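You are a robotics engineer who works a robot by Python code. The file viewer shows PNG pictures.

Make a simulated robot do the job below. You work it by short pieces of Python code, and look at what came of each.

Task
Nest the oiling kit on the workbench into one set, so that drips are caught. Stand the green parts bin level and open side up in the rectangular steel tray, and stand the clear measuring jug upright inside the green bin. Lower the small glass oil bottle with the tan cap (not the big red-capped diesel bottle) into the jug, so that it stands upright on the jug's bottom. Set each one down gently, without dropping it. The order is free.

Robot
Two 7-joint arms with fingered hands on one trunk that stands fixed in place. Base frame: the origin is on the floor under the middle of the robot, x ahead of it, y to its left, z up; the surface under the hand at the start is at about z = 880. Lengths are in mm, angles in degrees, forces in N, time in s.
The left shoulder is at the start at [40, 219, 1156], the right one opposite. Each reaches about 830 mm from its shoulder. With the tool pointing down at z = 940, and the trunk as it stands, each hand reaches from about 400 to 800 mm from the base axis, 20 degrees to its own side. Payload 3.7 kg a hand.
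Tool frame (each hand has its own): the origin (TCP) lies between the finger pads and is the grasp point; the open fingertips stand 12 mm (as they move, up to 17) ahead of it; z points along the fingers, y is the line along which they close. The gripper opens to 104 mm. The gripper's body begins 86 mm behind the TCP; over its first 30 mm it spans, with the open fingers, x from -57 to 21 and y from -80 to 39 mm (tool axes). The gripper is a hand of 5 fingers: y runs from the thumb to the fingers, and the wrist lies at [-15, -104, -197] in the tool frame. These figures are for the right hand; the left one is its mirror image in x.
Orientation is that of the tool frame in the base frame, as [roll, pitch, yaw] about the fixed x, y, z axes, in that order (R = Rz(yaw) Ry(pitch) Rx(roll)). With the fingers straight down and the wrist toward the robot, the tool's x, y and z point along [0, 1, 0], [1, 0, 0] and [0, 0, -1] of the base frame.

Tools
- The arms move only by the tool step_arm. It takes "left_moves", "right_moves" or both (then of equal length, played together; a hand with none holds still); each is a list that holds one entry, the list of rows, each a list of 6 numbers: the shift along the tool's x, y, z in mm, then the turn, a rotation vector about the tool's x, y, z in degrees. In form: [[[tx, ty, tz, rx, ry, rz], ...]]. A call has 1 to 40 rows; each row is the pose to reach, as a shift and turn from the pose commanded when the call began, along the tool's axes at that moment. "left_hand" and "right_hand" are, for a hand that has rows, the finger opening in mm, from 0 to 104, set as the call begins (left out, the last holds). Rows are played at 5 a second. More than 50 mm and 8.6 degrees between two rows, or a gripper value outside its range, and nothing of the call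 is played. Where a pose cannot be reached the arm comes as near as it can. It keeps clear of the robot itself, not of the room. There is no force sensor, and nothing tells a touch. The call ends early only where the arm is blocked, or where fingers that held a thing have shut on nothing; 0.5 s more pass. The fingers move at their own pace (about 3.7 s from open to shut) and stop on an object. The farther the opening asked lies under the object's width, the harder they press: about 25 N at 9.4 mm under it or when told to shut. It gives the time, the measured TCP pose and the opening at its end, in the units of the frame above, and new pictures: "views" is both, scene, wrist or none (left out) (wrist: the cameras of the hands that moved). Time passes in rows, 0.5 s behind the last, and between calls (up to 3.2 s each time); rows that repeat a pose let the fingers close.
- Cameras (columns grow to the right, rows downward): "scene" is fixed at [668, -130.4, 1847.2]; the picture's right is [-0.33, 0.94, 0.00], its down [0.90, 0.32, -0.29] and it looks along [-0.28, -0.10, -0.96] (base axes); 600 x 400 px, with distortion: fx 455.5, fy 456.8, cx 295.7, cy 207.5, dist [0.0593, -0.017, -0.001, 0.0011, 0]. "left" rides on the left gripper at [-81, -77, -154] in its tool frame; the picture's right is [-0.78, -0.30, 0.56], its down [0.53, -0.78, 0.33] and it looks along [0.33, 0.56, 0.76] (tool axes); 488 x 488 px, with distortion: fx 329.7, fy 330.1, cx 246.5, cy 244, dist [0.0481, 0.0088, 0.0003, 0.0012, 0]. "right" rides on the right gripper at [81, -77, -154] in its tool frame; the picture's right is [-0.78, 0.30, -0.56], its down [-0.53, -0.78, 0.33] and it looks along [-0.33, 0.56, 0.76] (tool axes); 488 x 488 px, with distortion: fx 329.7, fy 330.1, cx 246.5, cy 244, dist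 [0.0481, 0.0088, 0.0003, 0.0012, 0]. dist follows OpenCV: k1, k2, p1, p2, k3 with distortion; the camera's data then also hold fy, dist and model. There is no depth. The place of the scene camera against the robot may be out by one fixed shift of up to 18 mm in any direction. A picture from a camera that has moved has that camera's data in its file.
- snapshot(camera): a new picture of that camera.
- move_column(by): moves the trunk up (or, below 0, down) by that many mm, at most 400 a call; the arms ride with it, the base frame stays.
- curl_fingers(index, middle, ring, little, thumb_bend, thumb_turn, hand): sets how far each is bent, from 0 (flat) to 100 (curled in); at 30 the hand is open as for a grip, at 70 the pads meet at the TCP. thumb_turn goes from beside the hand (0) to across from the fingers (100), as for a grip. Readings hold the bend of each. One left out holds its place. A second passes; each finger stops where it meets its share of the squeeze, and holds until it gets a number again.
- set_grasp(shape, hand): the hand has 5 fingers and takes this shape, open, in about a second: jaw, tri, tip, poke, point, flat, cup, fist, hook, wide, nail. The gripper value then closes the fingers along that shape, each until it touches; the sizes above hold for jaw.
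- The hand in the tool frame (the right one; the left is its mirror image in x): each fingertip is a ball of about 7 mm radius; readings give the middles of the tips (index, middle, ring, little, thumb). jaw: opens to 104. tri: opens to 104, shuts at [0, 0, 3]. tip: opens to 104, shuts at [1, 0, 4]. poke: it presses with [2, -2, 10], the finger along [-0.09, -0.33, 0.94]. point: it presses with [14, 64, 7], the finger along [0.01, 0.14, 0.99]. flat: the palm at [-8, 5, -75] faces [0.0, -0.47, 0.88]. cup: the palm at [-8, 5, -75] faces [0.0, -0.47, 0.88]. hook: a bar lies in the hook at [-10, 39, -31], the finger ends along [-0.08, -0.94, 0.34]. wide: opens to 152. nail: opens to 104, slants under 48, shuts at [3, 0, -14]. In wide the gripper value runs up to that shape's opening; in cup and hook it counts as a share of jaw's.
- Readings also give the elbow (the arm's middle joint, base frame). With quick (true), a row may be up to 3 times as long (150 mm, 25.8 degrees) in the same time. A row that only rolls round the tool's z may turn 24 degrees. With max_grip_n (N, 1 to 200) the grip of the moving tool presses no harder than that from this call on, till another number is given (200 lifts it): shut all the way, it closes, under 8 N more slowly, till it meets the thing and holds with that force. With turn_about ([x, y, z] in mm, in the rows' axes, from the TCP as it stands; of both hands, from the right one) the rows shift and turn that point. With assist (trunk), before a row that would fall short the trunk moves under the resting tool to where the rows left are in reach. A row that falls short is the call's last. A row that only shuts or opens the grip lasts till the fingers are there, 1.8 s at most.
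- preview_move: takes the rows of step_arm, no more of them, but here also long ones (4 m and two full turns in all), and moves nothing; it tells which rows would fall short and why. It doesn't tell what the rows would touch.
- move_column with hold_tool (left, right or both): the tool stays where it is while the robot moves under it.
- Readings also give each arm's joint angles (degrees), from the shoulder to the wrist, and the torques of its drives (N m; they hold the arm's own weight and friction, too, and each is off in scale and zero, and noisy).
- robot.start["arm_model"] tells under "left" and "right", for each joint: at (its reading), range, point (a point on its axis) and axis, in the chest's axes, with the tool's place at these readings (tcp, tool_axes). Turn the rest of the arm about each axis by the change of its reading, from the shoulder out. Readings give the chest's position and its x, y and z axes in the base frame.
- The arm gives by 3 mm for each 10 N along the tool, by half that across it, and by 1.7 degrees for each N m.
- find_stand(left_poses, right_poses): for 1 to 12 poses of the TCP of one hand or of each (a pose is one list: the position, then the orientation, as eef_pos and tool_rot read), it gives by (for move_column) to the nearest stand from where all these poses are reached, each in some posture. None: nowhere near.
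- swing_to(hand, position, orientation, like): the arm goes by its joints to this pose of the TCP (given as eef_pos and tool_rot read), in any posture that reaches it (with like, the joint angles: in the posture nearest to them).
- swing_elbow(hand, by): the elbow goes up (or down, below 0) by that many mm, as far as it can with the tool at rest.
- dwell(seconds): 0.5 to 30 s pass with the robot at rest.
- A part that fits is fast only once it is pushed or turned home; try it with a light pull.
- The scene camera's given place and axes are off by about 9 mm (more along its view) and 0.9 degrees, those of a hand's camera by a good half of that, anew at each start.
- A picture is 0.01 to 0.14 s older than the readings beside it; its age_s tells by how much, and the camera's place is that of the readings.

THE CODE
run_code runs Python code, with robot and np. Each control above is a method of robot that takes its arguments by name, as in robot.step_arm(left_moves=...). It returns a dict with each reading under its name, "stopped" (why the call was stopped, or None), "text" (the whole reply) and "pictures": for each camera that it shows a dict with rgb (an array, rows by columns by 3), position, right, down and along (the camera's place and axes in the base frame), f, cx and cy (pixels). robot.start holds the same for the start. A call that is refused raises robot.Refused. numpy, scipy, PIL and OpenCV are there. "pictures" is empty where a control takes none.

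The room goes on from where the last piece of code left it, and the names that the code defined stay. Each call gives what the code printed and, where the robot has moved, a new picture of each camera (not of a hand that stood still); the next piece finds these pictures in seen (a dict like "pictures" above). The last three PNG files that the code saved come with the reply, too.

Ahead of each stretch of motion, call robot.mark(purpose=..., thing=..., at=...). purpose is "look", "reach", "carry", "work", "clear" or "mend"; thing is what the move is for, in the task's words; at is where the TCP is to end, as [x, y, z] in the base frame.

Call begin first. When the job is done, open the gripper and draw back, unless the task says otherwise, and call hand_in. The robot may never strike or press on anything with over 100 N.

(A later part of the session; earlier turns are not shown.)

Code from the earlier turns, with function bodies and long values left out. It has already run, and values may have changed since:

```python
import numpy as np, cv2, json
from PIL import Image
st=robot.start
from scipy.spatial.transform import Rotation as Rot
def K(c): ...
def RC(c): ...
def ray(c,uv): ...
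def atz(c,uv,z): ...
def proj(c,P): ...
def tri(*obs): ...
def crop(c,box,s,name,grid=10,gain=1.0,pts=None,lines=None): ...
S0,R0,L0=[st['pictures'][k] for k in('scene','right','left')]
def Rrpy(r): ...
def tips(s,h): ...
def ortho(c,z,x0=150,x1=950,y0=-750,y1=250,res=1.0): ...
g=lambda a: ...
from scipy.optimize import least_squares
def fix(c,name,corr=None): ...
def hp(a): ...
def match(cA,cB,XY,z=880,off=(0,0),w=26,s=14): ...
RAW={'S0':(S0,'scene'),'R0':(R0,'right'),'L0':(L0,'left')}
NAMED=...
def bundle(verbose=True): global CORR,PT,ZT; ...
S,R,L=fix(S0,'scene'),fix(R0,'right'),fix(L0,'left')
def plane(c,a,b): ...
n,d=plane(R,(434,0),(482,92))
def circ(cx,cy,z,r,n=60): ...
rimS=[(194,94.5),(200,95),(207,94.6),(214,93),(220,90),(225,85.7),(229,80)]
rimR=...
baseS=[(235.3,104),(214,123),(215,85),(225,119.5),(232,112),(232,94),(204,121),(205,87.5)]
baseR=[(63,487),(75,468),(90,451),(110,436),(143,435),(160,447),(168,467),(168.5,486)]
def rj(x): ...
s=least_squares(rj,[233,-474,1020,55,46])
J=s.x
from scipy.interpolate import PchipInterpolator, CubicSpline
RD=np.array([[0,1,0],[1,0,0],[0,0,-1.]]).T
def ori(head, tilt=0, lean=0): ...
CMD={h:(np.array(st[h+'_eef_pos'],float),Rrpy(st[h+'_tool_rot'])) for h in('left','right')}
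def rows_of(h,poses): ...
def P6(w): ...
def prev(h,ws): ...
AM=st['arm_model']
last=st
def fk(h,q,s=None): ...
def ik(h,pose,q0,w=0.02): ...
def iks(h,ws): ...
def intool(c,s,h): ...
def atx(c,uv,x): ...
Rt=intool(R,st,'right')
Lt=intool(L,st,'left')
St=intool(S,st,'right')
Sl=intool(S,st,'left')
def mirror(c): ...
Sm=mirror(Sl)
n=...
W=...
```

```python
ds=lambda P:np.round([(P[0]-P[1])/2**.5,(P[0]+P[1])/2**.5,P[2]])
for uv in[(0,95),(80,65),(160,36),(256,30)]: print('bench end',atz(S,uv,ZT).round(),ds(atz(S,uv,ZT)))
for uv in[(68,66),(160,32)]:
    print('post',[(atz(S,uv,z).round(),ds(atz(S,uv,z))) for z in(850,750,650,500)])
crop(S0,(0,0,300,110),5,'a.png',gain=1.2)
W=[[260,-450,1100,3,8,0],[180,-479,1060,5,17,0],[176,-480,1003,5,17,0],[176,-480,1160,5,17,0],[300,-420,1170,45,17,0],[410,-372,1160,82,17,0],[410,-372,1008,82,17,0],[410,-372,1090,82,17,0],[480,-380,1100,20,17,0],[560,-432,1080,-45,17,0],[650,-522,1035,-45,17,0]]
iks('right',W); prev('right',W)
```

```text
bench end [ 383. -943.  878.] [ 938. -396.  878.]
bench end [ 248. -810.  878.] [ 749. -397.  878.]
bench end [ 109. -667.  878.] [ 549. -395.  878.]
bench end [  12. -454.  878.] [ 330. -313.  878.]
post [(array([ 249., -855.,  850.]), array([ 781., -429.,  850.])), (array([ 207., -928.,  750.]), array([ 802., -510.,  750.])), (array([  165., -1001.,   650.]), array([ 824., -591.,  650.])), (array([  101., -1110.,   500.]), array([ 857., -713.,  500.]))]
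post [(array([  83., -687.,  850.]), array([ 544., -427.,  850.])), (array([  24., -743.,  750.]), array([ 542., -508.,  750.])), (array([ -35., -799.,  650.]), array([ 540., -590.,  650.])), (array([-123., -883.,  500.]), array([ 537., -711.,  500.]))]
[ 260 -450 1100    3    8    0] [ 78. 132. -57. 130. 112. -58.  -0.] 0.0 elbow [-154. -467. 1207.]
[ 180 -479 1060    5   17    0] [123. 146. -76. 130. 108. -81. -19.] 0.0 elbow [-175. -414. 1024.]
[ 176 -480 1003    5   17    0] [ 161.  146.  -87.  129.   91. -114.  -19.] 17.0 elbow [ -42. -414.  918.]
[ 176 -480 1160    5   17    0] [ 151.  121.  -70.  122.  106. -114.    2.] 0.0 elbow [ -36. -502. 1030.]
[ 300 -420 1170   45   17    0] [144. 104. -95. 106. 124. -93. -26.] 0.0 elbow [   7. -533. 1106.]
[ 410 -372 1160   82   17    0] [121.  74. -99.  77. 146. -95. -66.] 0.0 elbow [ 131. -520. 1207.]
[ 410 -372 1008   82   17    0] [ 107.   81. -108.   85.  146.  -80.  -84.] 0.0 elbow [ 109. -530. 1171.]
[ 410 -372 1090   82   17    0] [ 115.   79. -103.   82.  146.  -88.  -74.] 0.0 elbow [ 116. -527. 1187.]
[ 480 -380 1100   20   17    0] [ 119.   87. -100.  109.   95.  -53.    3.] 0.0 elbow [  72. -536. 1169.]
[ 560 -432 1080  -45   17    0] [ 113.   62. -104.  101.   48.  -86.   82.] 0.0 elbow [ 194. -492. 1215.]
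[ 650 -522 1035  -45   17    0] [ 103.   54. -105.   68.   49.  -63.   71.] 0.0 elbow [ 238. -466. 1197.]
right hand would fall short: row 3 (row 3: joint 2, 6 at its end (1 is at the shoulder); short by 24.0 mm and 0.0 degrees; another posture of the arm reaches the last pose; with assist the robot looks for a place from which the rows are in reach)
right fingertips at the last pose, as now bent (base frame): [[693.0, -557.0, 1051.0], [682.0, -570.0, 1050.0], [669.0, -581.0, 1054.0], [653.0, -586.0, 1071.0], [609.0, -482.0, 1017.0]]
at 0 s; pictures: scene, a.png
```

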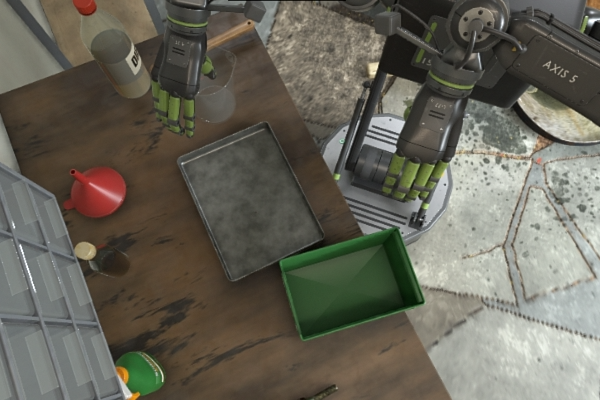

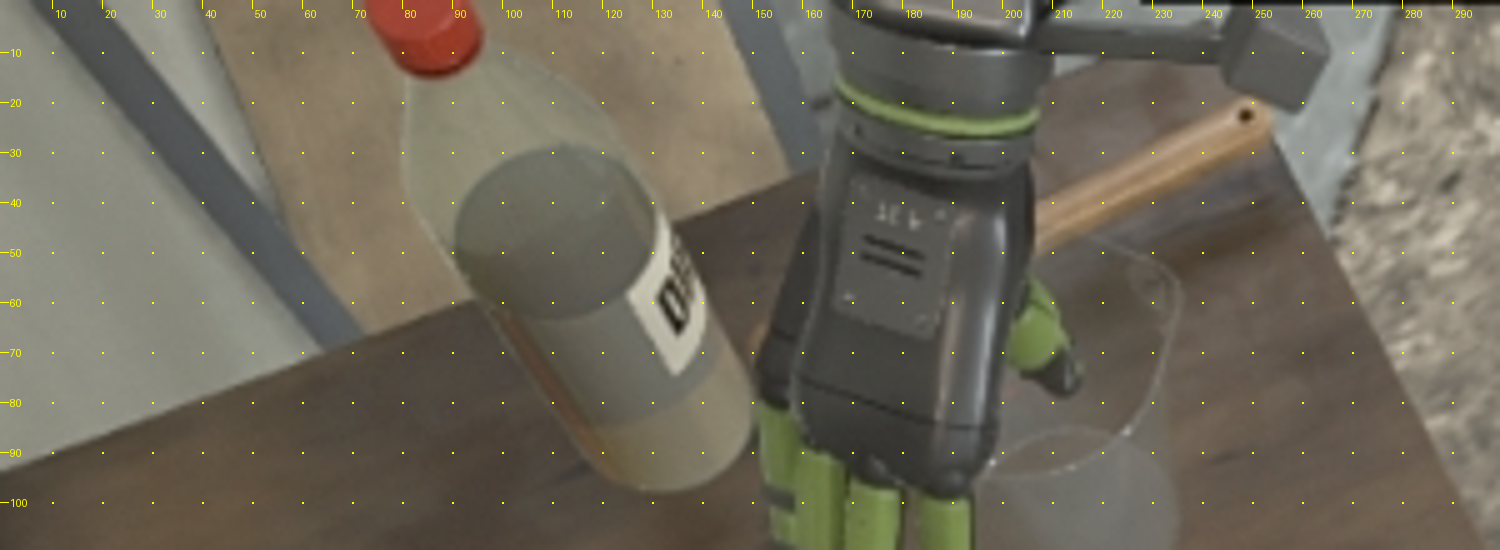

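```python
JC=np.array([233.1,-475.]);TC=np.array([425.,-311.])
def u2(a): return np.array([np.cos(np.radians(a)),np.sin(np.radians(a))])
def jugpath(hd,tilt,side,rot,lean=0):
    a=JC+side*57*u2(hd); b=TC+side*57*u2(hd+rot); m=(JC+TC)/2+side*57*u2(hd+rot/2)
    return [[*a,1070,hd,tilt,lean],[*a,1003,hd,tilt,lean],[*a,1155,hd,tilt,lean],[*m,1165,hd+rot/2,tilt,lean],[*b,1155,hd+rot,tilt,lean],[*b,1008,hd+rot,tilt,lean]]
for args in[(5,10,-1,75),(5,5,-1,75),(15,17,-1,68),(25,17,-1,65),(15,10,-1,68),(-2,12,-1,80),(8,-10,1,75),(-80,-10,1,105)]:
    W=jugpath(*args)
    r=robot.preview_move(right_moves=[rows_of('right',[P6(w) for w in W])]); print(args,r['text'].split('\n')[0])
def swivels(h,w,n=40):
    rng=np.random.default_rng(0);lo,hi=np.array(AM[h]['range']).T;o=[]
    for i in range(n):
        q,e=ik(h,P6(w),rng.uniform(lo,hi),w=0.002)
        if e<.5:o.append(q)
    o.sort(key=lambda q:q[0])
    for q in o[::max(1,len(o)//12)]: print(q.round(),fk(h,q)[2][3].round())
swivels('right',jugpath(5,15,-1,75)[1])
```

```text
(5, 10, -1, 75) right hand would fall short: row 2 (row 2: joint 2 at its end (1 is at the shoulder); short by 6.0 mm and 0.0 degrees; another posture of the arm reaches the last pose; with assist the robot looks for a place from which the rows are in reach)
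(5, 5, -1, 75) every row is in reach
(15, 17, -1, 68) right hand would fall short: row 2 (row 2: joint 2, 6 at its end (1 is at the shoulder); short by 7.0 mm and 0.0 degrees; another posture of the arm reaches the last pose; with assist the robot looks for a place from which the rows are in reach)
(25, 17, -1, 65) every row is in reach
(15, 10, -1, 68) every row is in reach
(-2, 12, -1, 80) right hand would fall short: row 2 (row 2: joint 2, 6 at its end (1 is at the shoulder); short by 18.0 mm and 0.0 degrees; another posture of the arm reaches the last pose; with assist the robot looks for a place from which the rows are in reach)
(8, -10, 1, 75) every row is in reach
(-80, -10, 1, 105) every row is in reach
[-65.  27.  93. 131. -74.  69. 152.] [-208. -383. 1042.]
[-61.  27.  94. 131. -75.  73. 153.] [-198. -384. 1024.]
[-55.  28.  94. 131. 102. -78. -25.] [-183. -386. 1002.]
[-33.  29.  94. 131. -85.  99. 158.] [-107. -392.  932.]
[ -31.   29.   94.  131.   94. -101.  -22.] [-100. -392.  928.]
[ -22.   30.   94.  131.   91. -110.  -22.] [ -59. -395.  909.]
[ -19.   30.   94.  131.   90. -112.  -22.] [ -46. -396.  905.]
[ -17.   30.   94.  131.   89. -114.  -22.] [ -39. -396.  903.]
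[-17.  30.  94. 131. -91. 114. 158.] [ -39. -396.  903.]
[-17.  30.  94. 131. -91. 114. 158.] [ -39. -396.  903.]
[-17.  30.  94. 131. -91. 114. 158.] [ -39. -396.  903.]
[121.  30.  86. 131.  91. 114.  15.] [ 267. -396. 1292.]
[ 121.   30.   86.  131.  -89. -114. -165.] [ 267. -397. 1292.]
[ 127.   30.   86.  131.  -92. -108. -165.] [ 250. -395. 1318.]
[134.  29.  86. 131.  86. 102.  16.] [ 232. -393. 1342.]
[134.  29.  86. 131.  86. 102.  16.] [ 231. -393. 1343.]
[153.  28.  86. 131.  80.  84.  18.] [ 162. -388. 1397.]
[ 155.   28.   86.  131. -101.  -82. -162.] [ 154. -387. 1401.]
[ 169.   27.   86.  131. -107.  -69. -159.] [  91. -383. 1424.]
at 0 s; pictures: scene
```

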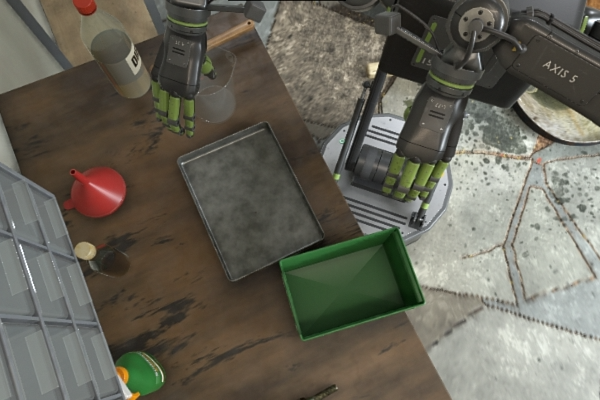

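```python
def path(h,ws,v=32,w=6.5,ramp=3,vend=None):
    poses=[CMD[h]]+[P6(x) if not isinstance(x,tuple) else x for x in ws]
    P=np.array([p for p,_ in poses]);Rs=Rot.from_matrix([r for _,r in poses])
    d=np.maximum(np.linalg.norm(np.diff(P,axis=0),axis=1)/v,np.degrees((Rs[:-1].inv()*Rs[1:]).magnitude())/w)+1e-6
    t=np.r_[0,np.cumsum(d)]
    rv=(Rs*Rs[0].inv()).as_rotvec()
    fp=PchipInterpolator(t,P);fr=PchipInterpolator(t,rv)
    tt=np.linspace(0,t[-1],600);pp=fp(tt);rr=Rot.from_rotvec(fr(tt))*Rs[0]
    c=np.r_[0,np.cumsum(np.maximum(np.linalg.norm(np.diff(pp,axis=0),axis=1)/v,np.degrees((rr[:-1].inv()*rr[1:]).magnitude())/w)+1e-9)]
    n=1
    while True:
        k=np.arange(n);sp=np.minimum(1,np.minimum((k+.7)/ramp,(n-k-.5)/(ramp+1)))
        if sp.sum()>=c[-1]:break
        n+=1
    ts=np.interp(np.cumsum(sp)/sp.sum()*c[-1],c,tt)
    return [(fp(x),(Rot.from_rotvec(fr(x))*Rs[0]).as_matrix()) for x in ts]
def show(r,h):
    print('t',r['t'],'stopped',r['stopped'])
    for k in('eef_pos','tool_rot','grip_width','fingertips','joint angles','joint torques'): print(k,r[h+'_'+k])
    print('err',(np.array(r[h+'_eef_pos'])-CMD[h][0]).round(1),Rot.from_matrix(Rrpy(r[h+'_tool_rot'])@CMD[h][1].T).as_rotvec(degrees=True).round(2))
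def play(h,poses,hand=None,**kw):
    global last
    a={h+'_moves':[rows_of(h,poses)]}
    if hand is not None:a[h+'_hand']=hand
    r=robot.step_arm(**a,**kw);last=r;CMD[h]=poses[-1];print(len(poses),'rows');show(r,h)
    if r['stopped']:
        print(r['text']);CMD[h]=(np.array(r[h+'_eef_pos'],float),Rrpy(r[h+'_tool_rot']))
    return r
def ok(h,poses):
    t=robot.preview_move(**{h+'_moves':[rows_of(h,poses)]})['text'].split('\n')[0]
    if 'every row' not in t: raise RuntimeError(t)
def go(h,ws,hand=None,v=32,w=6.5,ramp=3,**kw):
    ps=path(h,ws,v,w,ramp);ok(h,ps);return play(h,ps,hand,**kw)
robot.mark(purpose='reach',thing='green parts bin',at=[473,-90,970])
r1=go('left',[[473,-90,1035,35.6,15,0]],hand=46)
```

```text
10 rows
t 2.5 stopped None
eef_pos [473.7, -91.0, 1035.0]
tool_rot [165.2, -0.1, 125.8]
grip_width 46.4
fingertips [[-5.8, 30.6, 5.1], [10.8, 29.5, 3.9], [26.6, 30.7, 0.4], [41.6, 31.8, -11.5], [-0.7, -30.2, 2.5]]
joint angles [108.6, -13.5, -99.8, 81.3, 68.3, -110.5, 123.2]
joint torques [14.95, 3.25, 4.85, -1.18, -0.79, -0.43, 0.1]
err [ 0.7 -1.   0. ] [-0.04  0.22  0.2 ]
at 2 s; pictures: scene, left
```

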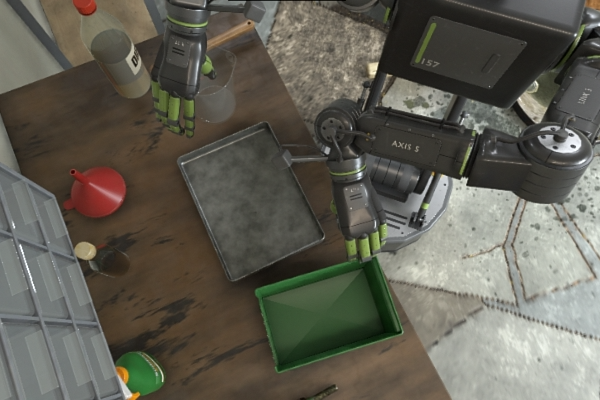

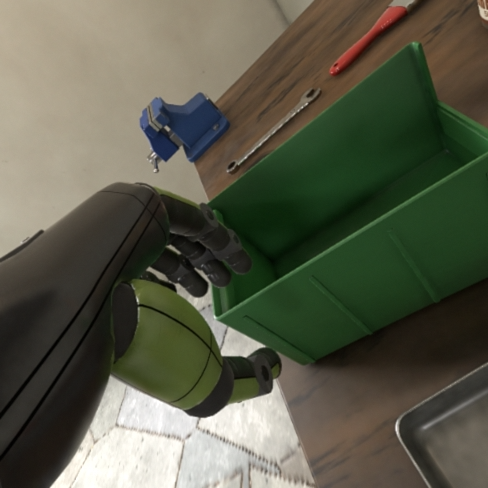

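```python
S1r,L1r=seen['scene'],seen['left']
S2r=robot.snapshot(camera='scene')['pictures']['scene'];R2r=robot.snapshot(camera='right')['pictures']['right']
crop(S2r,(240,240,420,385),7,'a.png',gain=1.4)
crop(L1r,(190,20,488,380),4,'b.png',gain=1.5)
dif=lambda a,b:np.clip(np.abs(a['rgb'].astype(int)-b['rgb'])*4,0,255).astype(np.uint8)
Image.fromarray(np.vstack([np.hstack([dif(S0,S2r),dif(S1r,S2r)]),np.hstack([R2r['rgb'],dif(R0,R2r),np.zeros((488,224,3),np.uint8)])])).save('c.png')
print(r1['text'])
```

```text
t: 2.5
left_eef_pos: [473.7, -91.0, 1035.0]
left_tool_rot: [165.2, -0.1, 125.8]
left_grip_width: 46.4
left_shape: jaw
left_bend: [52.0, 52.0, 52.0, 52.0, 51.0, 100.0]
left_fingertips: [[-5.8, 30.6, 5.1], [10.8, 29.5, 3.9], [26.6, 30.7, 0.4], [41.6, 31.8, -11.5], [-0.7, -30.2, 2.5]]
left_joint angles: [108.6, -13.5, -99.8, 81.3, 68.3, -110.5, 123.2]
left_joint torques: [14.95, 3.25, 4.85, -1.18, -0.79, -0.43, 0.1]
left_elbow: [327.9, 125.6, 1250.8]
right_eef_pos: [347.3, -415.9, 1117.6]
right_tool_rot: [-179.9, -0.1, 90.0]
right_grip_width: 103.6
right_shape: jaw
right_bend: [30.0, 30.0, 30.0, 30.0, 30.0, 97.0]
right_fingertips: [[6.1, 57.6, 3.4], [-11.6, 58.6, 4.3], [-27.9, 58.8, -0.2], [-42.7, 57.5, -19.2], [-0.4, -59.1, 2.5]]
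right_joint angles: [51.1, 108.7, -25.3, 121.8, 100.6, -71.9, 23.7]
right_joint torques: [2.76, 7.13, 5.48, -2.09, -0.35, 0.8, 0.03]
right_elbow: [-22.7, -524.9, 1229.0]
left joints allow a turn about the tool's z of: [200.0, -20.0]
trunk travel left (down, up): [-393.0, 79.0]
chest position: [1.6, -4.3, 1153.9]
chest axes: [[1.0, 0.0, -0.001], [0.0, 1.0, 0.0028], [0.001, -0.0028, 1.0]]
at 2 s; pictures: a.png, b.png, c.png
```

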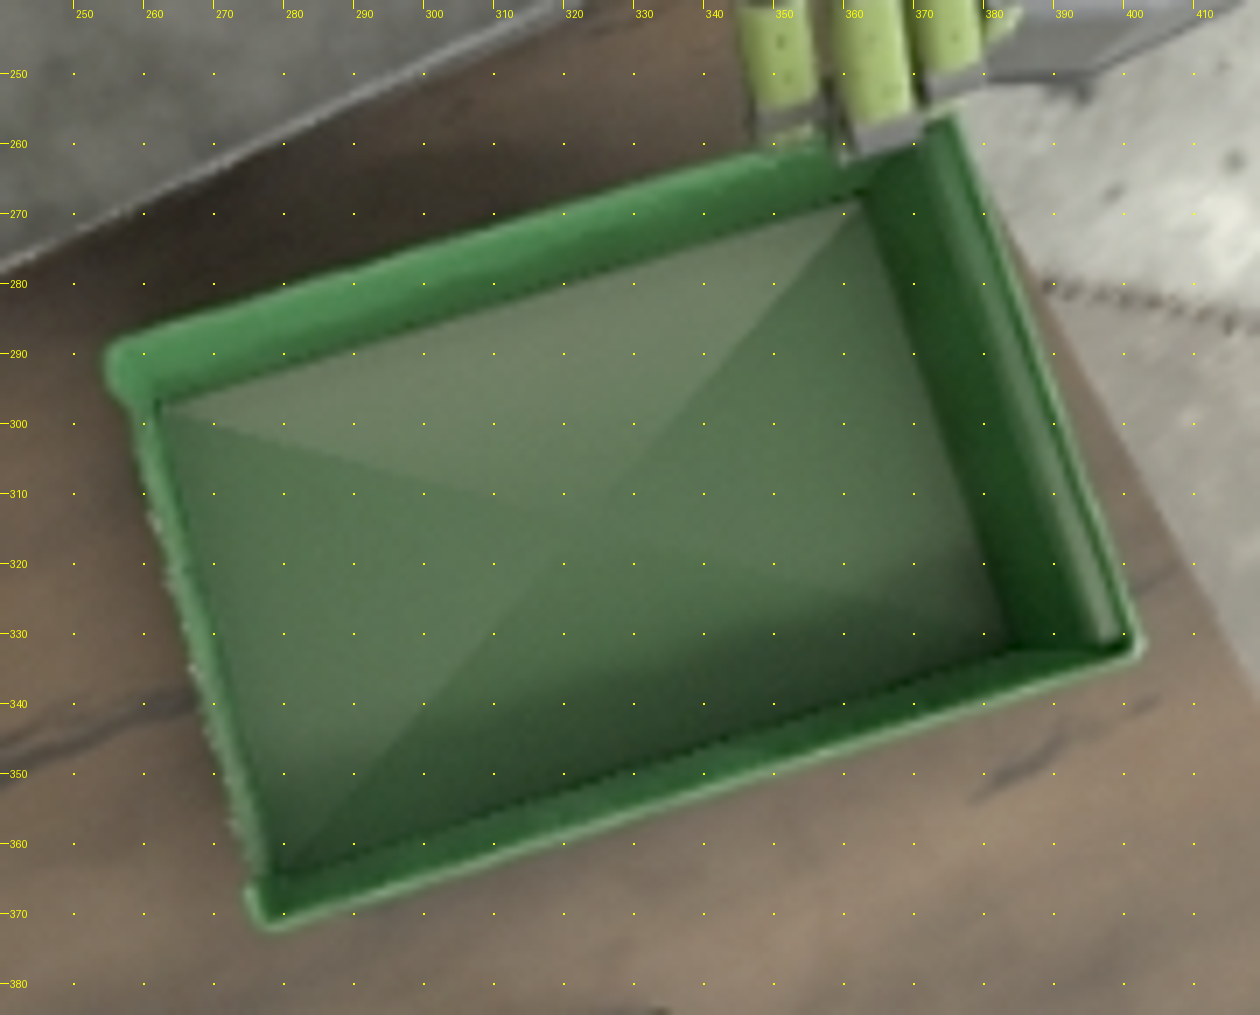

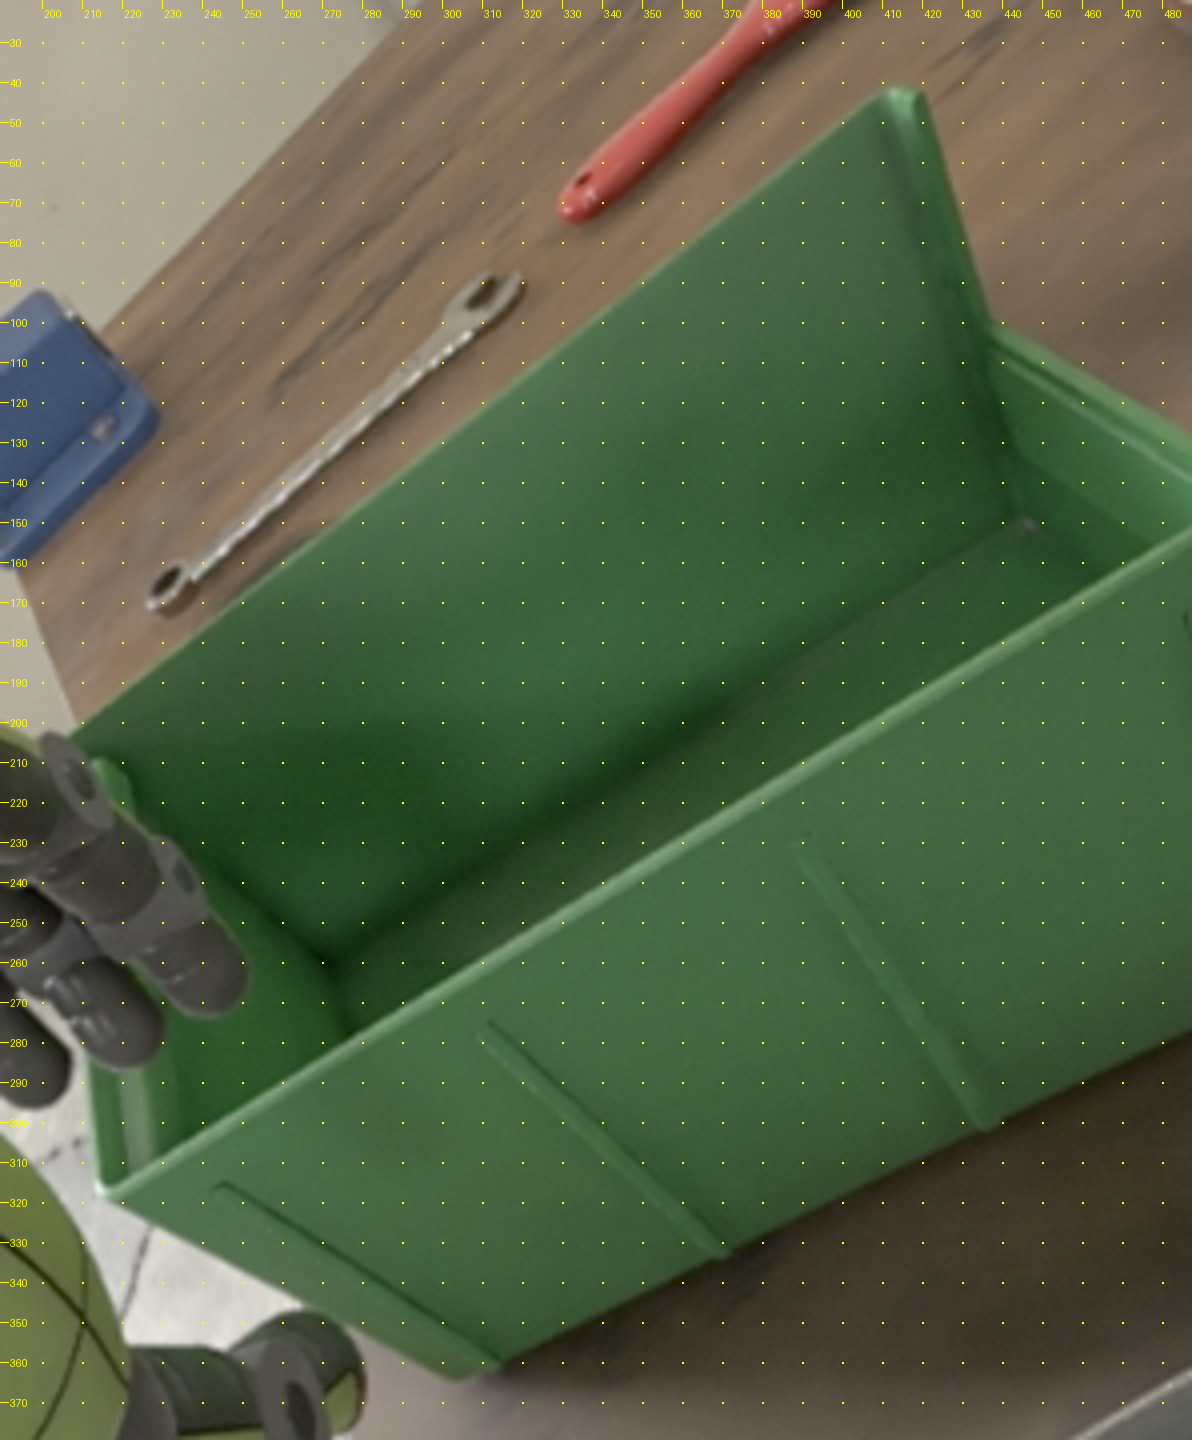

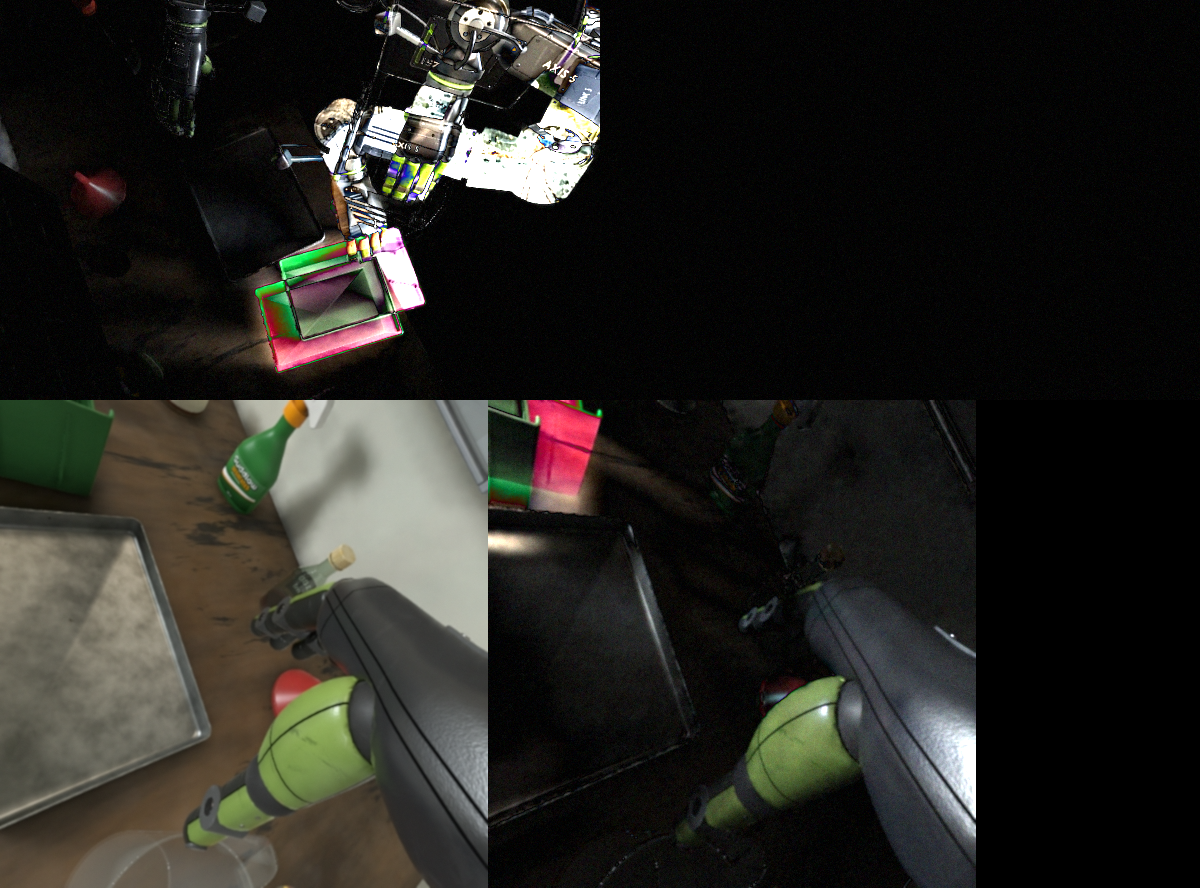

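```python
RAW['L1']=(L1r,'left');RAW['R2']=(R2r,'right')
NAMED.update({'C1':{'S0':(375.5,256),'L1':(213.5,319.5)},'C4':{'S0':(276.5,372.5),'L1':(413,40)},'C3':{'S0':(254,289.5),'R2':(114.5,18.5)}})
NAMED['T1']['L1']=(395.5,422)
del NAMED['T1']
bundle()
S,R,L,L1=fix(S0,'scene'),fix(R0,'right'),fix(L0,'left'),fix(L1r,'left')
C1,C3,C4=PT['C1'],PT['C3'],PT['C4'];C2=atz(S,(402.5,332.5),1003)
print(C2, 'bottom',atz(L1,(303,365),ZT),'ribs',atz(L1,(313,360),ZT),atz(L1,(370,333),ZT),atz(L1,(436,302),ZT))
ub=(C3-C1+C4-C2)[:2];ub/=np.linalg.norm(ub);vb=np.array([-ub[1],ub[0]]);hb=np.degrees(np.arctan2(vb[1],vb[0]))
G=(C1+C3)[:2]/2+1.5*vb-10*ub;print(G,hb,np.linalg.norm(C3-C1),np.linalg.norm(C4-C3))
W=[[*G,1033,hb,15,0],[*G,970,hb,15,0],[*G,1035,hb,15,0],[450,-190,1040,-5,15,0],[382,-252,1030,-45,15,0],[382,-252,972,-45,15,0]]
iks('left',W);prev('left',W);
```

```text
{'scene': array([-1.25,  2.32, -0.49, -0.99,  0.78, -0.28]), 'left': array([-0.39,  0.16, -0.58,  0.17,  0.29, -0.21]), 'right': array([ 4.72, -2.03,  3.8 ,  0.12, -0.52,  0.13])} 879.2171382628738 0.46007935806557326 1.6565914596013278
B1 [ 409.8   -6.5 1004.3]
B2 [ 528.2   78.  1005. ]
B3 [ 546.  -195.3 1004.3]
B4 [ 665.  -110.1 1005. ]
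T2 [ 604.7 -281.7  908.5]
T3 [ 395.3 -491.7  906.7]
cap [ 649.2 -521.1 1049.7]
spot [ 444.9 -290.8  881.7]
C1 [ 473.3  -27.1 1001.2]
C4 [ 730.1 -133.8 1003.5]
C3 [ 611.1 -220.6 1004. ]
[ 591.54778506   55.8773822  1003.        ] bottom [477.20082444 -32.62213208 879.21713826] ribs [483.96121504 -41.93986245 879.21713826] [518.42929631 -91.08738056 879.21713826] [ 552.97859766 -139.75964596  879.21713826]
[ 537.54614936 -114.84047124] 35.805192347731094 237.54355458182718 147.28162187917857
[ 538. -115. 1033.   36.   15.    0.] [ 106.  -21. -103.   60.   65. -102.  111.] 0.0 elbow [ 321.   87. 1231.]
[ 538. -115.  970.   36.   15.    0.] [ 100.  -21. -108.   60.   62.  -99.  116.] 0.0 elbow [ 326.   84. 1196.]
[ 538. -115. 1035.   36.   15.    0.] [ 106.  -21. -103.   60.   65. -102.  111.] 0.0 elbow [ 321.   87. 1232.]
[ 450 -190 1040   -5   15    0] [110. -13. -98.  89.  58. -86. 102.] 0.0 elbow [ 328.  126. 1255.]
[ 382 -252 1030  -45   15    0] [107.  -9. -96.  98.  53. -60.  79.] 0.0 elbow [ 339.  150. 1242.]
[ 382 -252  972  -45   15    0] [ 100.  -10. -102.   99.   44.  -59.   84.] 0.0 elbow [ 346.  144. 1207.]
every row is in reach
left fingertips at the last pose, as now bent (base frame): [[400.0, -278.0, 977.0], [412.0, -266.0, 977.0], [423.0, -254.0, 981.0], [432.0, -242.0, 993.0], [363.0, -232.0, 963.0]]
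at 2 s; pictures: scene
```

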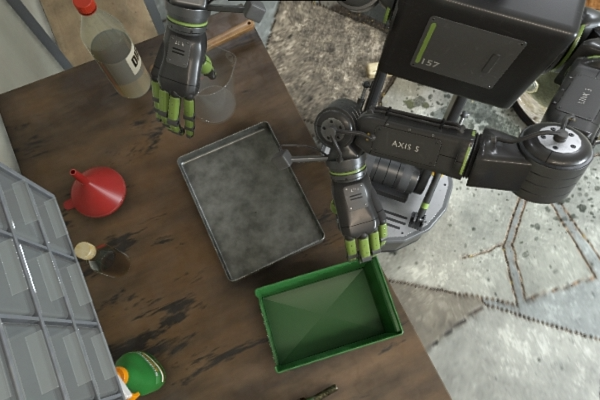

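```python
robot.mark(purpose='reach',thing='green parts bin',at=[537,-114,970])
r2=go('left',[[530,-111.5,1030,35.8,15,0],[537,-114,1008,35.8,15,0]],v=24,ramp=2)
L2=fix(robot.snapshot(camera='left')['pictures']['left'],'left')
crop(L2,(100,0,488,488),2,'a.png',grid=20,gain=1.4,lines=[np.array([C1,C3,C4,C2,C1])])
```

```text
6 rows
t 4.7 stopped None
eef_pos [536.3, -113.5, 1006.5]
tool_rot [164.8, 0.0, 125.8]
grip_width 46.4
fingertips [[-5.8, 30.6, 5.1], [10.8, 29.5, 3.9], [26.6, 30.7, 0.4], [41.6, 31.8, -11.5], [-0.7, -30.2, 2.5]]
joint angles [97.6, -19.2, -96.8, 61.3, 52.7, -106.7, 110.0]
joint torques [15.79, 1.69, 4.5, -0.04, -0.85, -0.4, 0.13]
err [-0.7  0.5 -1.5] [ 0.12 -0.16  0.  ]
at 5 s; pictures: scene, left, a.png
```

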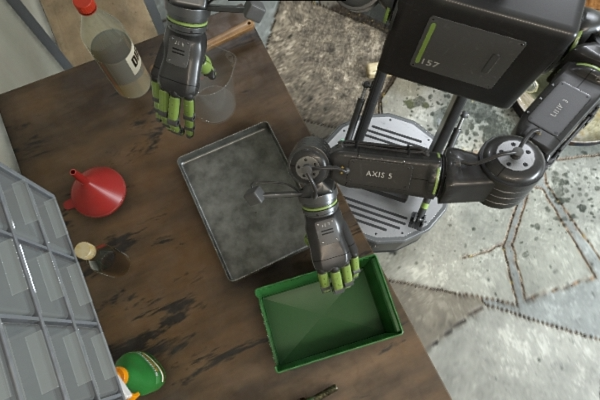

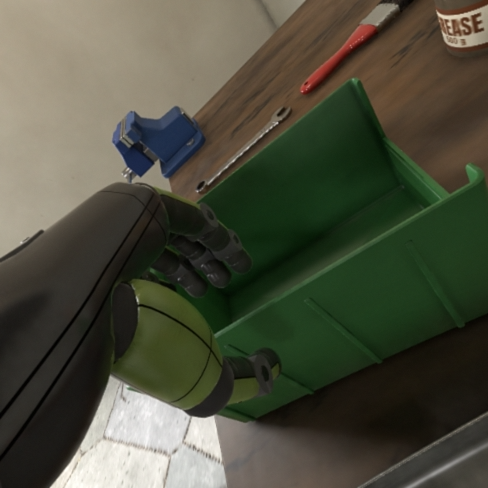

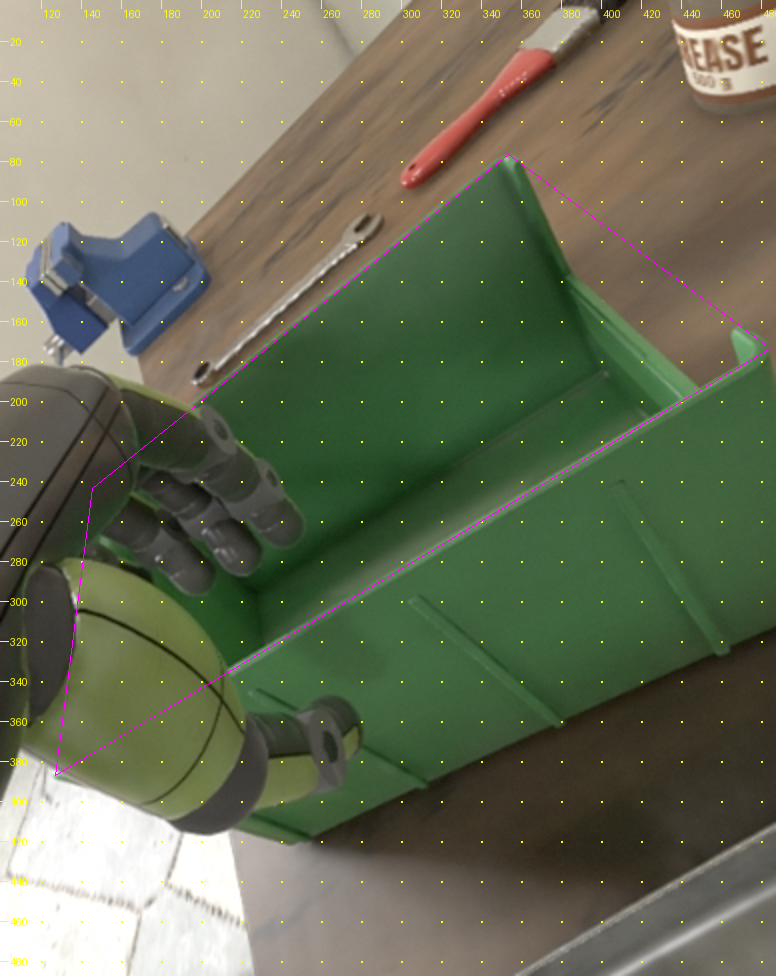

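```python
robot.mark(purpose='reach',thing='green parts bin',at=[537.5,-114.5,948])
r3=go('left',[[537.5,-114.5,948,35.8,15,0]],v=18,ramp=2,hand=30)
r4=play('left',[CMD['left']]*5,hand=0)
print(r4['left_bend'])
```

```text
6 rows
t 6.5 stopped None
eef_pos [537.8, -116.0, 950.9]
tool_rot [164.8, 0.0, 125.7]
grip_width 31.1
fingertips [[-6.3, 21.8, 4.5], [10.3, 21.7, 4.0], [27.7, 22.1, 0.4], [41.9, 25.3, -12.0], [0.1, -22.8, 2.8]]
joint angles [88.3, -19.7, -96.9, 59.7, 44.0, -105.5, 111.1]
joint torques [15.87, -0.35, 4.1, -0.18, -0.95, -0.32, 0.12]
err [ 0.3 -1.5  2.9] [ 0.12 -0.16 -0.1 ]
5 rows
t 9.1 stopped None
eef_pos [537.9, -116.1, 950.4]
tool_rot [165.0, -0.1, 125.8]
grip_width 0.0
fingertips [[-7.0, 3.0, 4.2], [10.7, 4.3, 1.8], [26.1, 2.7, -0.4], [42.5, 5.3, -12.1], [-1.5, -9.0, 1.8]]
joint angles [88.3, -19.6, -96.8, 59.8, 44.1, -105.4, 111.0]
joint torques [16.19, -0.54, 4.2, 0.31, -1.28, -0.59, 0.22]
err [ 0.4 -1.6  2.4] [ 0.08  0.06 -0.  ]
[70.0, 71.0, 71.0, 71.0, 67.0, 100.0]
at 9 s; pictures: scene, left
```

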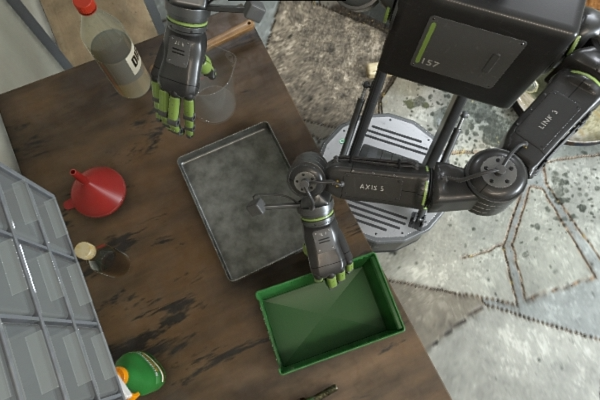

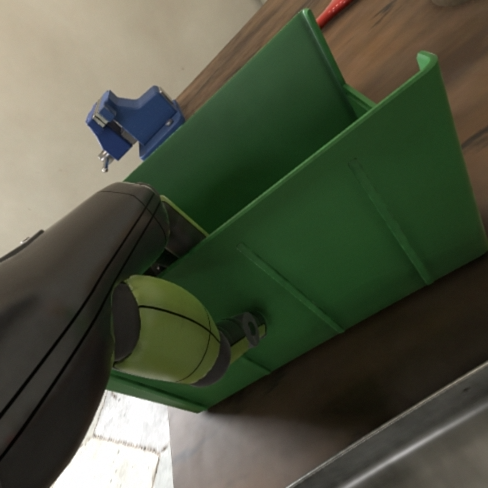

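```python
L4r=seen['left'];S4r=seen['scene']
robot.mark(purpose='carry',thing='green parts bin',at=[380,-252,951])
r5=go('left',[[535,-116,1020,35.8,15,0]],v=18,ramp=3,views='both')
L5r,S5r=r5['pictures']['left'],r5['pictures']['scene']
R5r=robot.snapshot(camera='right')['pictures']['right']
crop(S5r,(235,235,425,390),6,'a.png',gain=1.4)
crop(L5r,(100,0,488,488),3,'b.png',grid=20,gain=1.5)
crop(R5r,(0,0,200,150),5,'c.png',gain=1.5)
```

```text
8 rows
t 11.2 stopped None
eef_pos [535.9, -115.1, 1022.2]
tool_rot [165.3, -0.2, 125.7]
grip_width 0.0
fingertips [[-7.0, 3.0, 4.2], [11.2, 3.0, 2.0], [26.2, 1.9, -0.9], [43.2, 2.9, -12.6], [-1.5, -9.0, 1.8]]
joint angles [95.1, -19.1, -90.2, 61.0, 46.2, -110.4, 106.2]
joint torques [17.84, 1.36, 4.76, 0.65, -1.61, -0.54, 0.15]
err [0.9 0.9 2.2] [-0.01  0.36 -0.1 ]
at 11 s; pictures: scene, left, a.png, b.png, c.png
```

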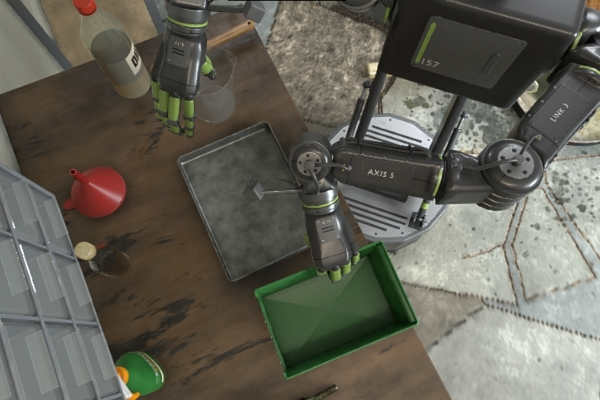

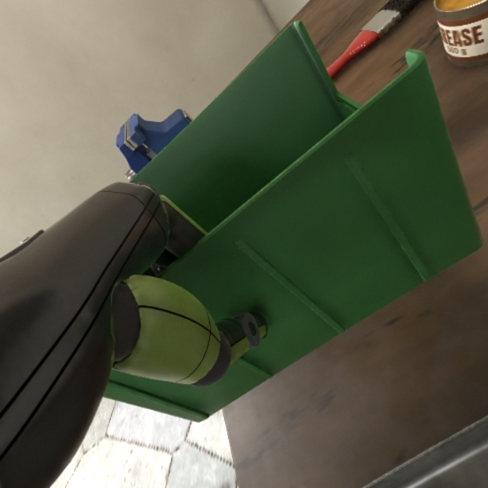

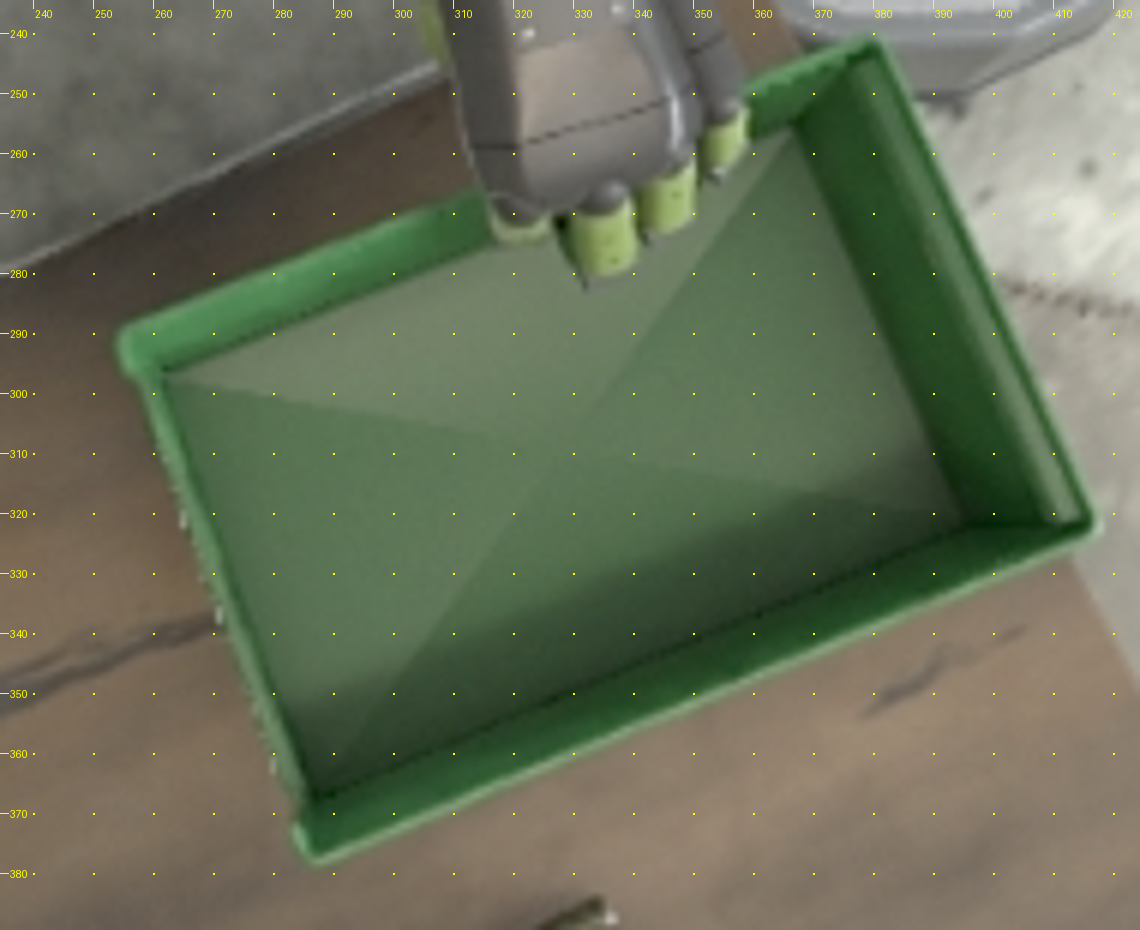

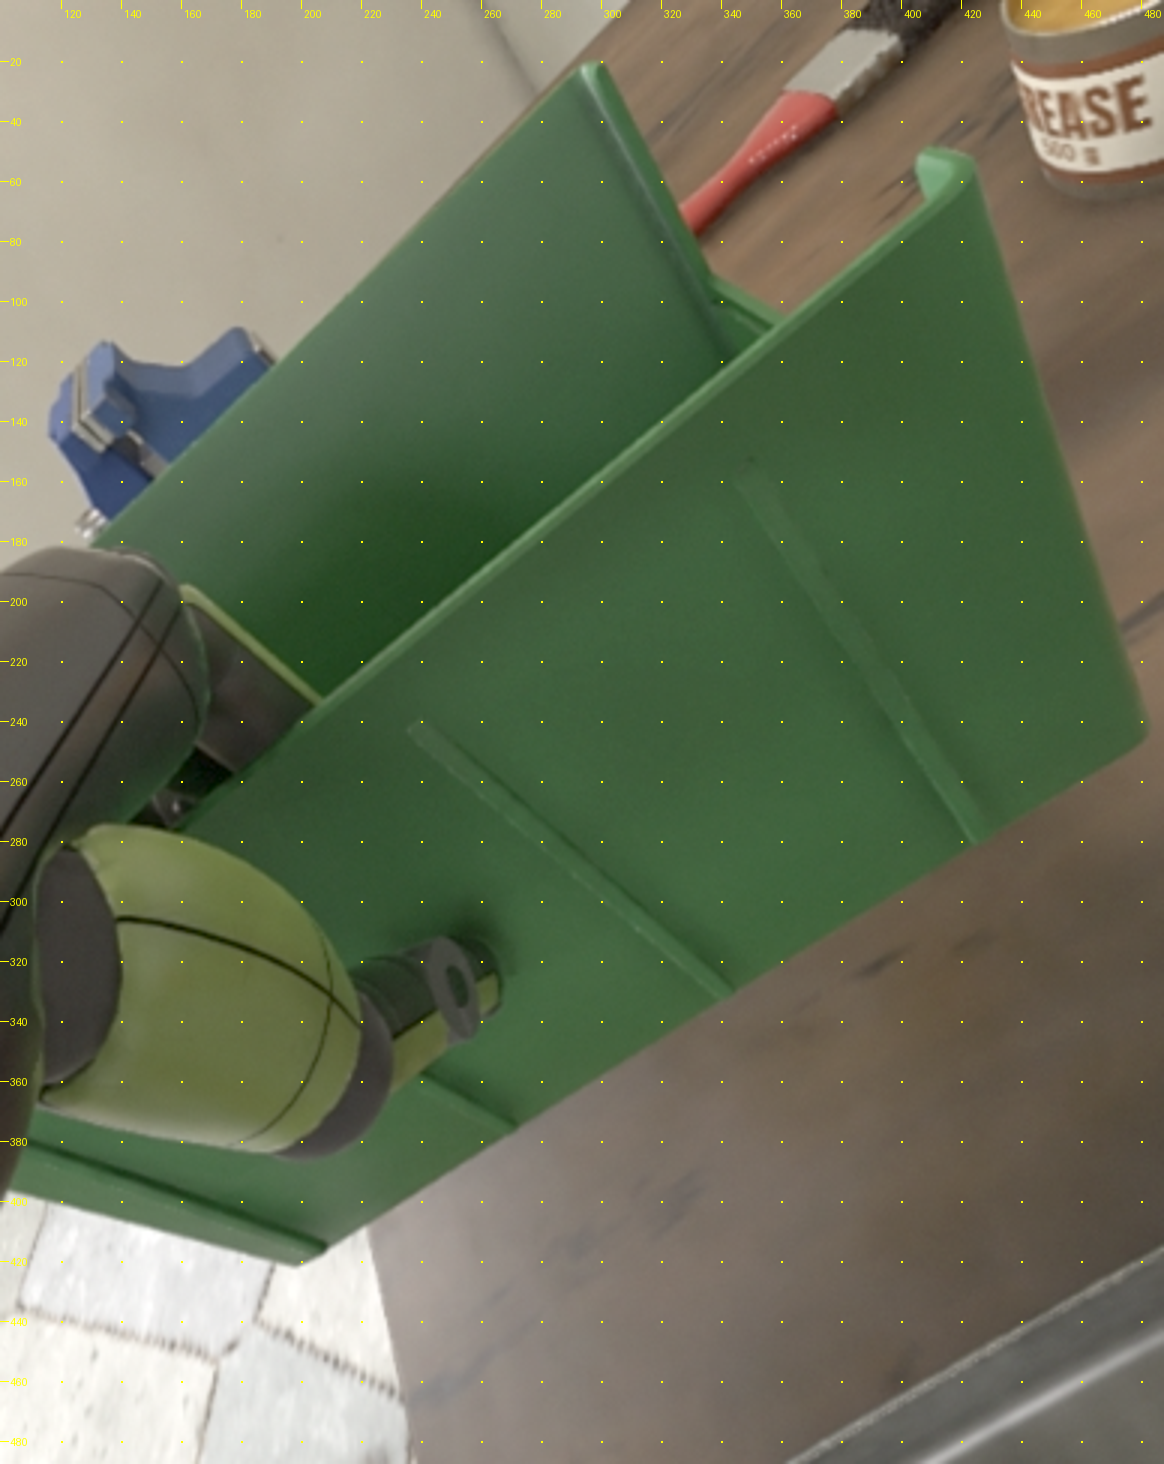

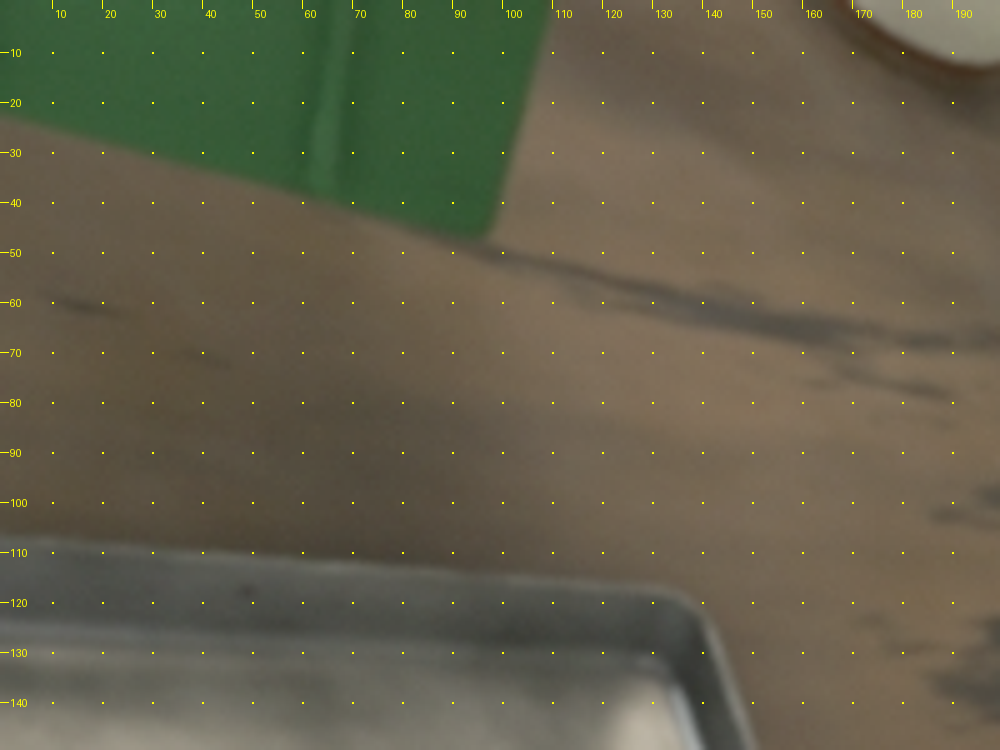

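```python
# bin frame: x toward open front, y from near wall to far wall, origin bottom centre
BL,BW,BH=117.5,73,125
BM={'1':[-BL,-BW,BH],'2':[-BL,BW,BH],'3':[BL,-BW,BH],'4':[BL,BW,BH],'1b':[-BL+5,-BW+2,0],'3b':[BL-4,-BW+2,0]}
def fitbin(obs,x0):
    def r(x):
        Rm=Rrpy(x[3:]);return np.concatenate([proj(c,x[:3]+Rm@BM[k])[0]-uv for c,k,uv in obs])
    s=least_squares(r,x0,loss='soft_l1');print(s.x.round(1),s.fun.round(1));return s.x
L5=fix(L5r,'left');R5=fix(R5r,'right')
xb=fitbin([(S,'1',(380.5,239.8)),(S,'2',(418,323)),(S,'3',(253.3,289.8)),(S,'4',(286,378.8)),(L5,'3',(424,53)),(L5,'4',(295,19)),(L5,'1b',(200,422)),(L5,'3b',(483,245)),(R5,'3b',(97,48))],[600,-80,950,0,0,-50])
# tray outline
edges={'far':[(S,(190,191.5)),(S,(220,262.5)),(R,(150,147)),(R,(180,236))],'near':[(S,(280,145.5)),(S,(315,216)),(L,(440,267.5)),(L1,(470,371.5))],'left':[(S,(250,272.5)),(S,(300,249)),(R,(60,111)),(L,(410,163))],'right':[(S,(220,138.5)),(S,(250,126)),(R,(100,385.5)),(R,(160,359))]}
for k,v in edges.items(): print(k,[ds(atz(c,uv,907))[:2] for c,uv in v])
pt,Rt5=np.array(r5['left_eef_pos']),Rrpy(r5['left_tool_rot'])
Rb=Rrpy(xb[3:]); tb=Rb.T@(pt-xb[:3]); Rtb=Rb.T@Rt5
print('TCP in bin',tb.round(1),Rot.from_matrix(Rtb).as_euler('xyz',degrees=True))
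```

```text
[594.1 -78.9 950.9  -1.3  -0.  -48.9] [ 0.6  0.4 -0.  -0.8 -0.5  0.8 -1.7 -0.6 -0.1  0.1 -0.6  0.3 -0.4 -0.4
 -0.2 -0.1  1.9  2.5]
far [array([630.,  15.]), array([631., 184.]), array([631., 188.]), array([632.,  60.])]
near [array([409.,  -1.]), array([409., 178.]), array([411., 167.]), array([471., 230.])]
left [array([583., 229.]), array([469., 229.]), array([537., 233.]), array([547., 233.])]
right [array([523., -72.]), array([450., -72.]), array([502., -71.]), array([563., -71.])]
TCP in bin [-10.9 -69.3  69.7] [164.00969717  -0.34666511 174.62808749]
at 11 s; pictures: none, as the robot has not moved
```

```python
def binpose(x,y,z,yaw):
    Rm=Rrpy([0,0,yaw]);return (np.array([x,y,z])+Rm@tb,Rm@Rtb)
TC=np.array([424.6,-311.5])
robot.mark(purpose='carry',thing='green parts bin',at=[float(v) for v in binpose(*TC,881,-135)[0].round()])
r6=go('left',[binpose(515,-200,948,-92),binpose(428,-307,930,-133.5),binpose(*TC,912,-135)],v=26,w=6,views='both')
S6r=r6['pictures']['scene'];L6=fix(r6['pictures']['left'],'left');R6=fix(robot.snapshot(camera='right')['pictures']['right'],'right')
def binlines(p,Rm):
    f=lambda a:p+np.array(a)@Rm.T
    top=[[-BL,-BW,BH],[-BL,BW,BH],[BL,BW,BH],[BL,-BW,BH],[-BL,-BW,BH]]
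    bot=[[a*.965,b*.975,0] for a,b,_ in top]
    return [f(top),f(bot)]+[f([a,b]) for a,b in zip(top,bot)]
def heldbin(r):
    Rm=Rrpy(r['left_tool_rot'])@Rtb.T;return np.array(r['left_eef_pos'])-Rm@tb,Rm
crop(R6,(0,0,488,488),2,'a.png',grid=20,gain=1.4,lines=binlines(*heldbin(r6)))
crop(fix(S6r,'scene'),(160,100,360,300),5,'b.png',grid=20,gain=1.4,lines=binlines(*heldbin(r6)))
```

```text
19 rows
t 15.3 stopped None
eef_pos [384.2, -253.8, 983.2]
tool_rot [164.2, -0.4, 40.0]
grip_width 0.0
fingertips [[-6.6, 2.6, 3.3], [11.2, 3.0, 2.0], [26.2, 1.9, -0.9], [42.3, 2.3, -11.7], [-1.5, -9.0, 1.8]]
joint angles [90.4, -6.6, -92.2, 99.0, 41.5, -61.7, 69.2]
joint torques [15.72, -0.14, 8.64, 0.51, -1.5, 0.6, 0.23]
err [0.9 1.  1.5] [0.18 0.08 0.37]
at 15 s; pictures: scene, left, a.png, b.png
```

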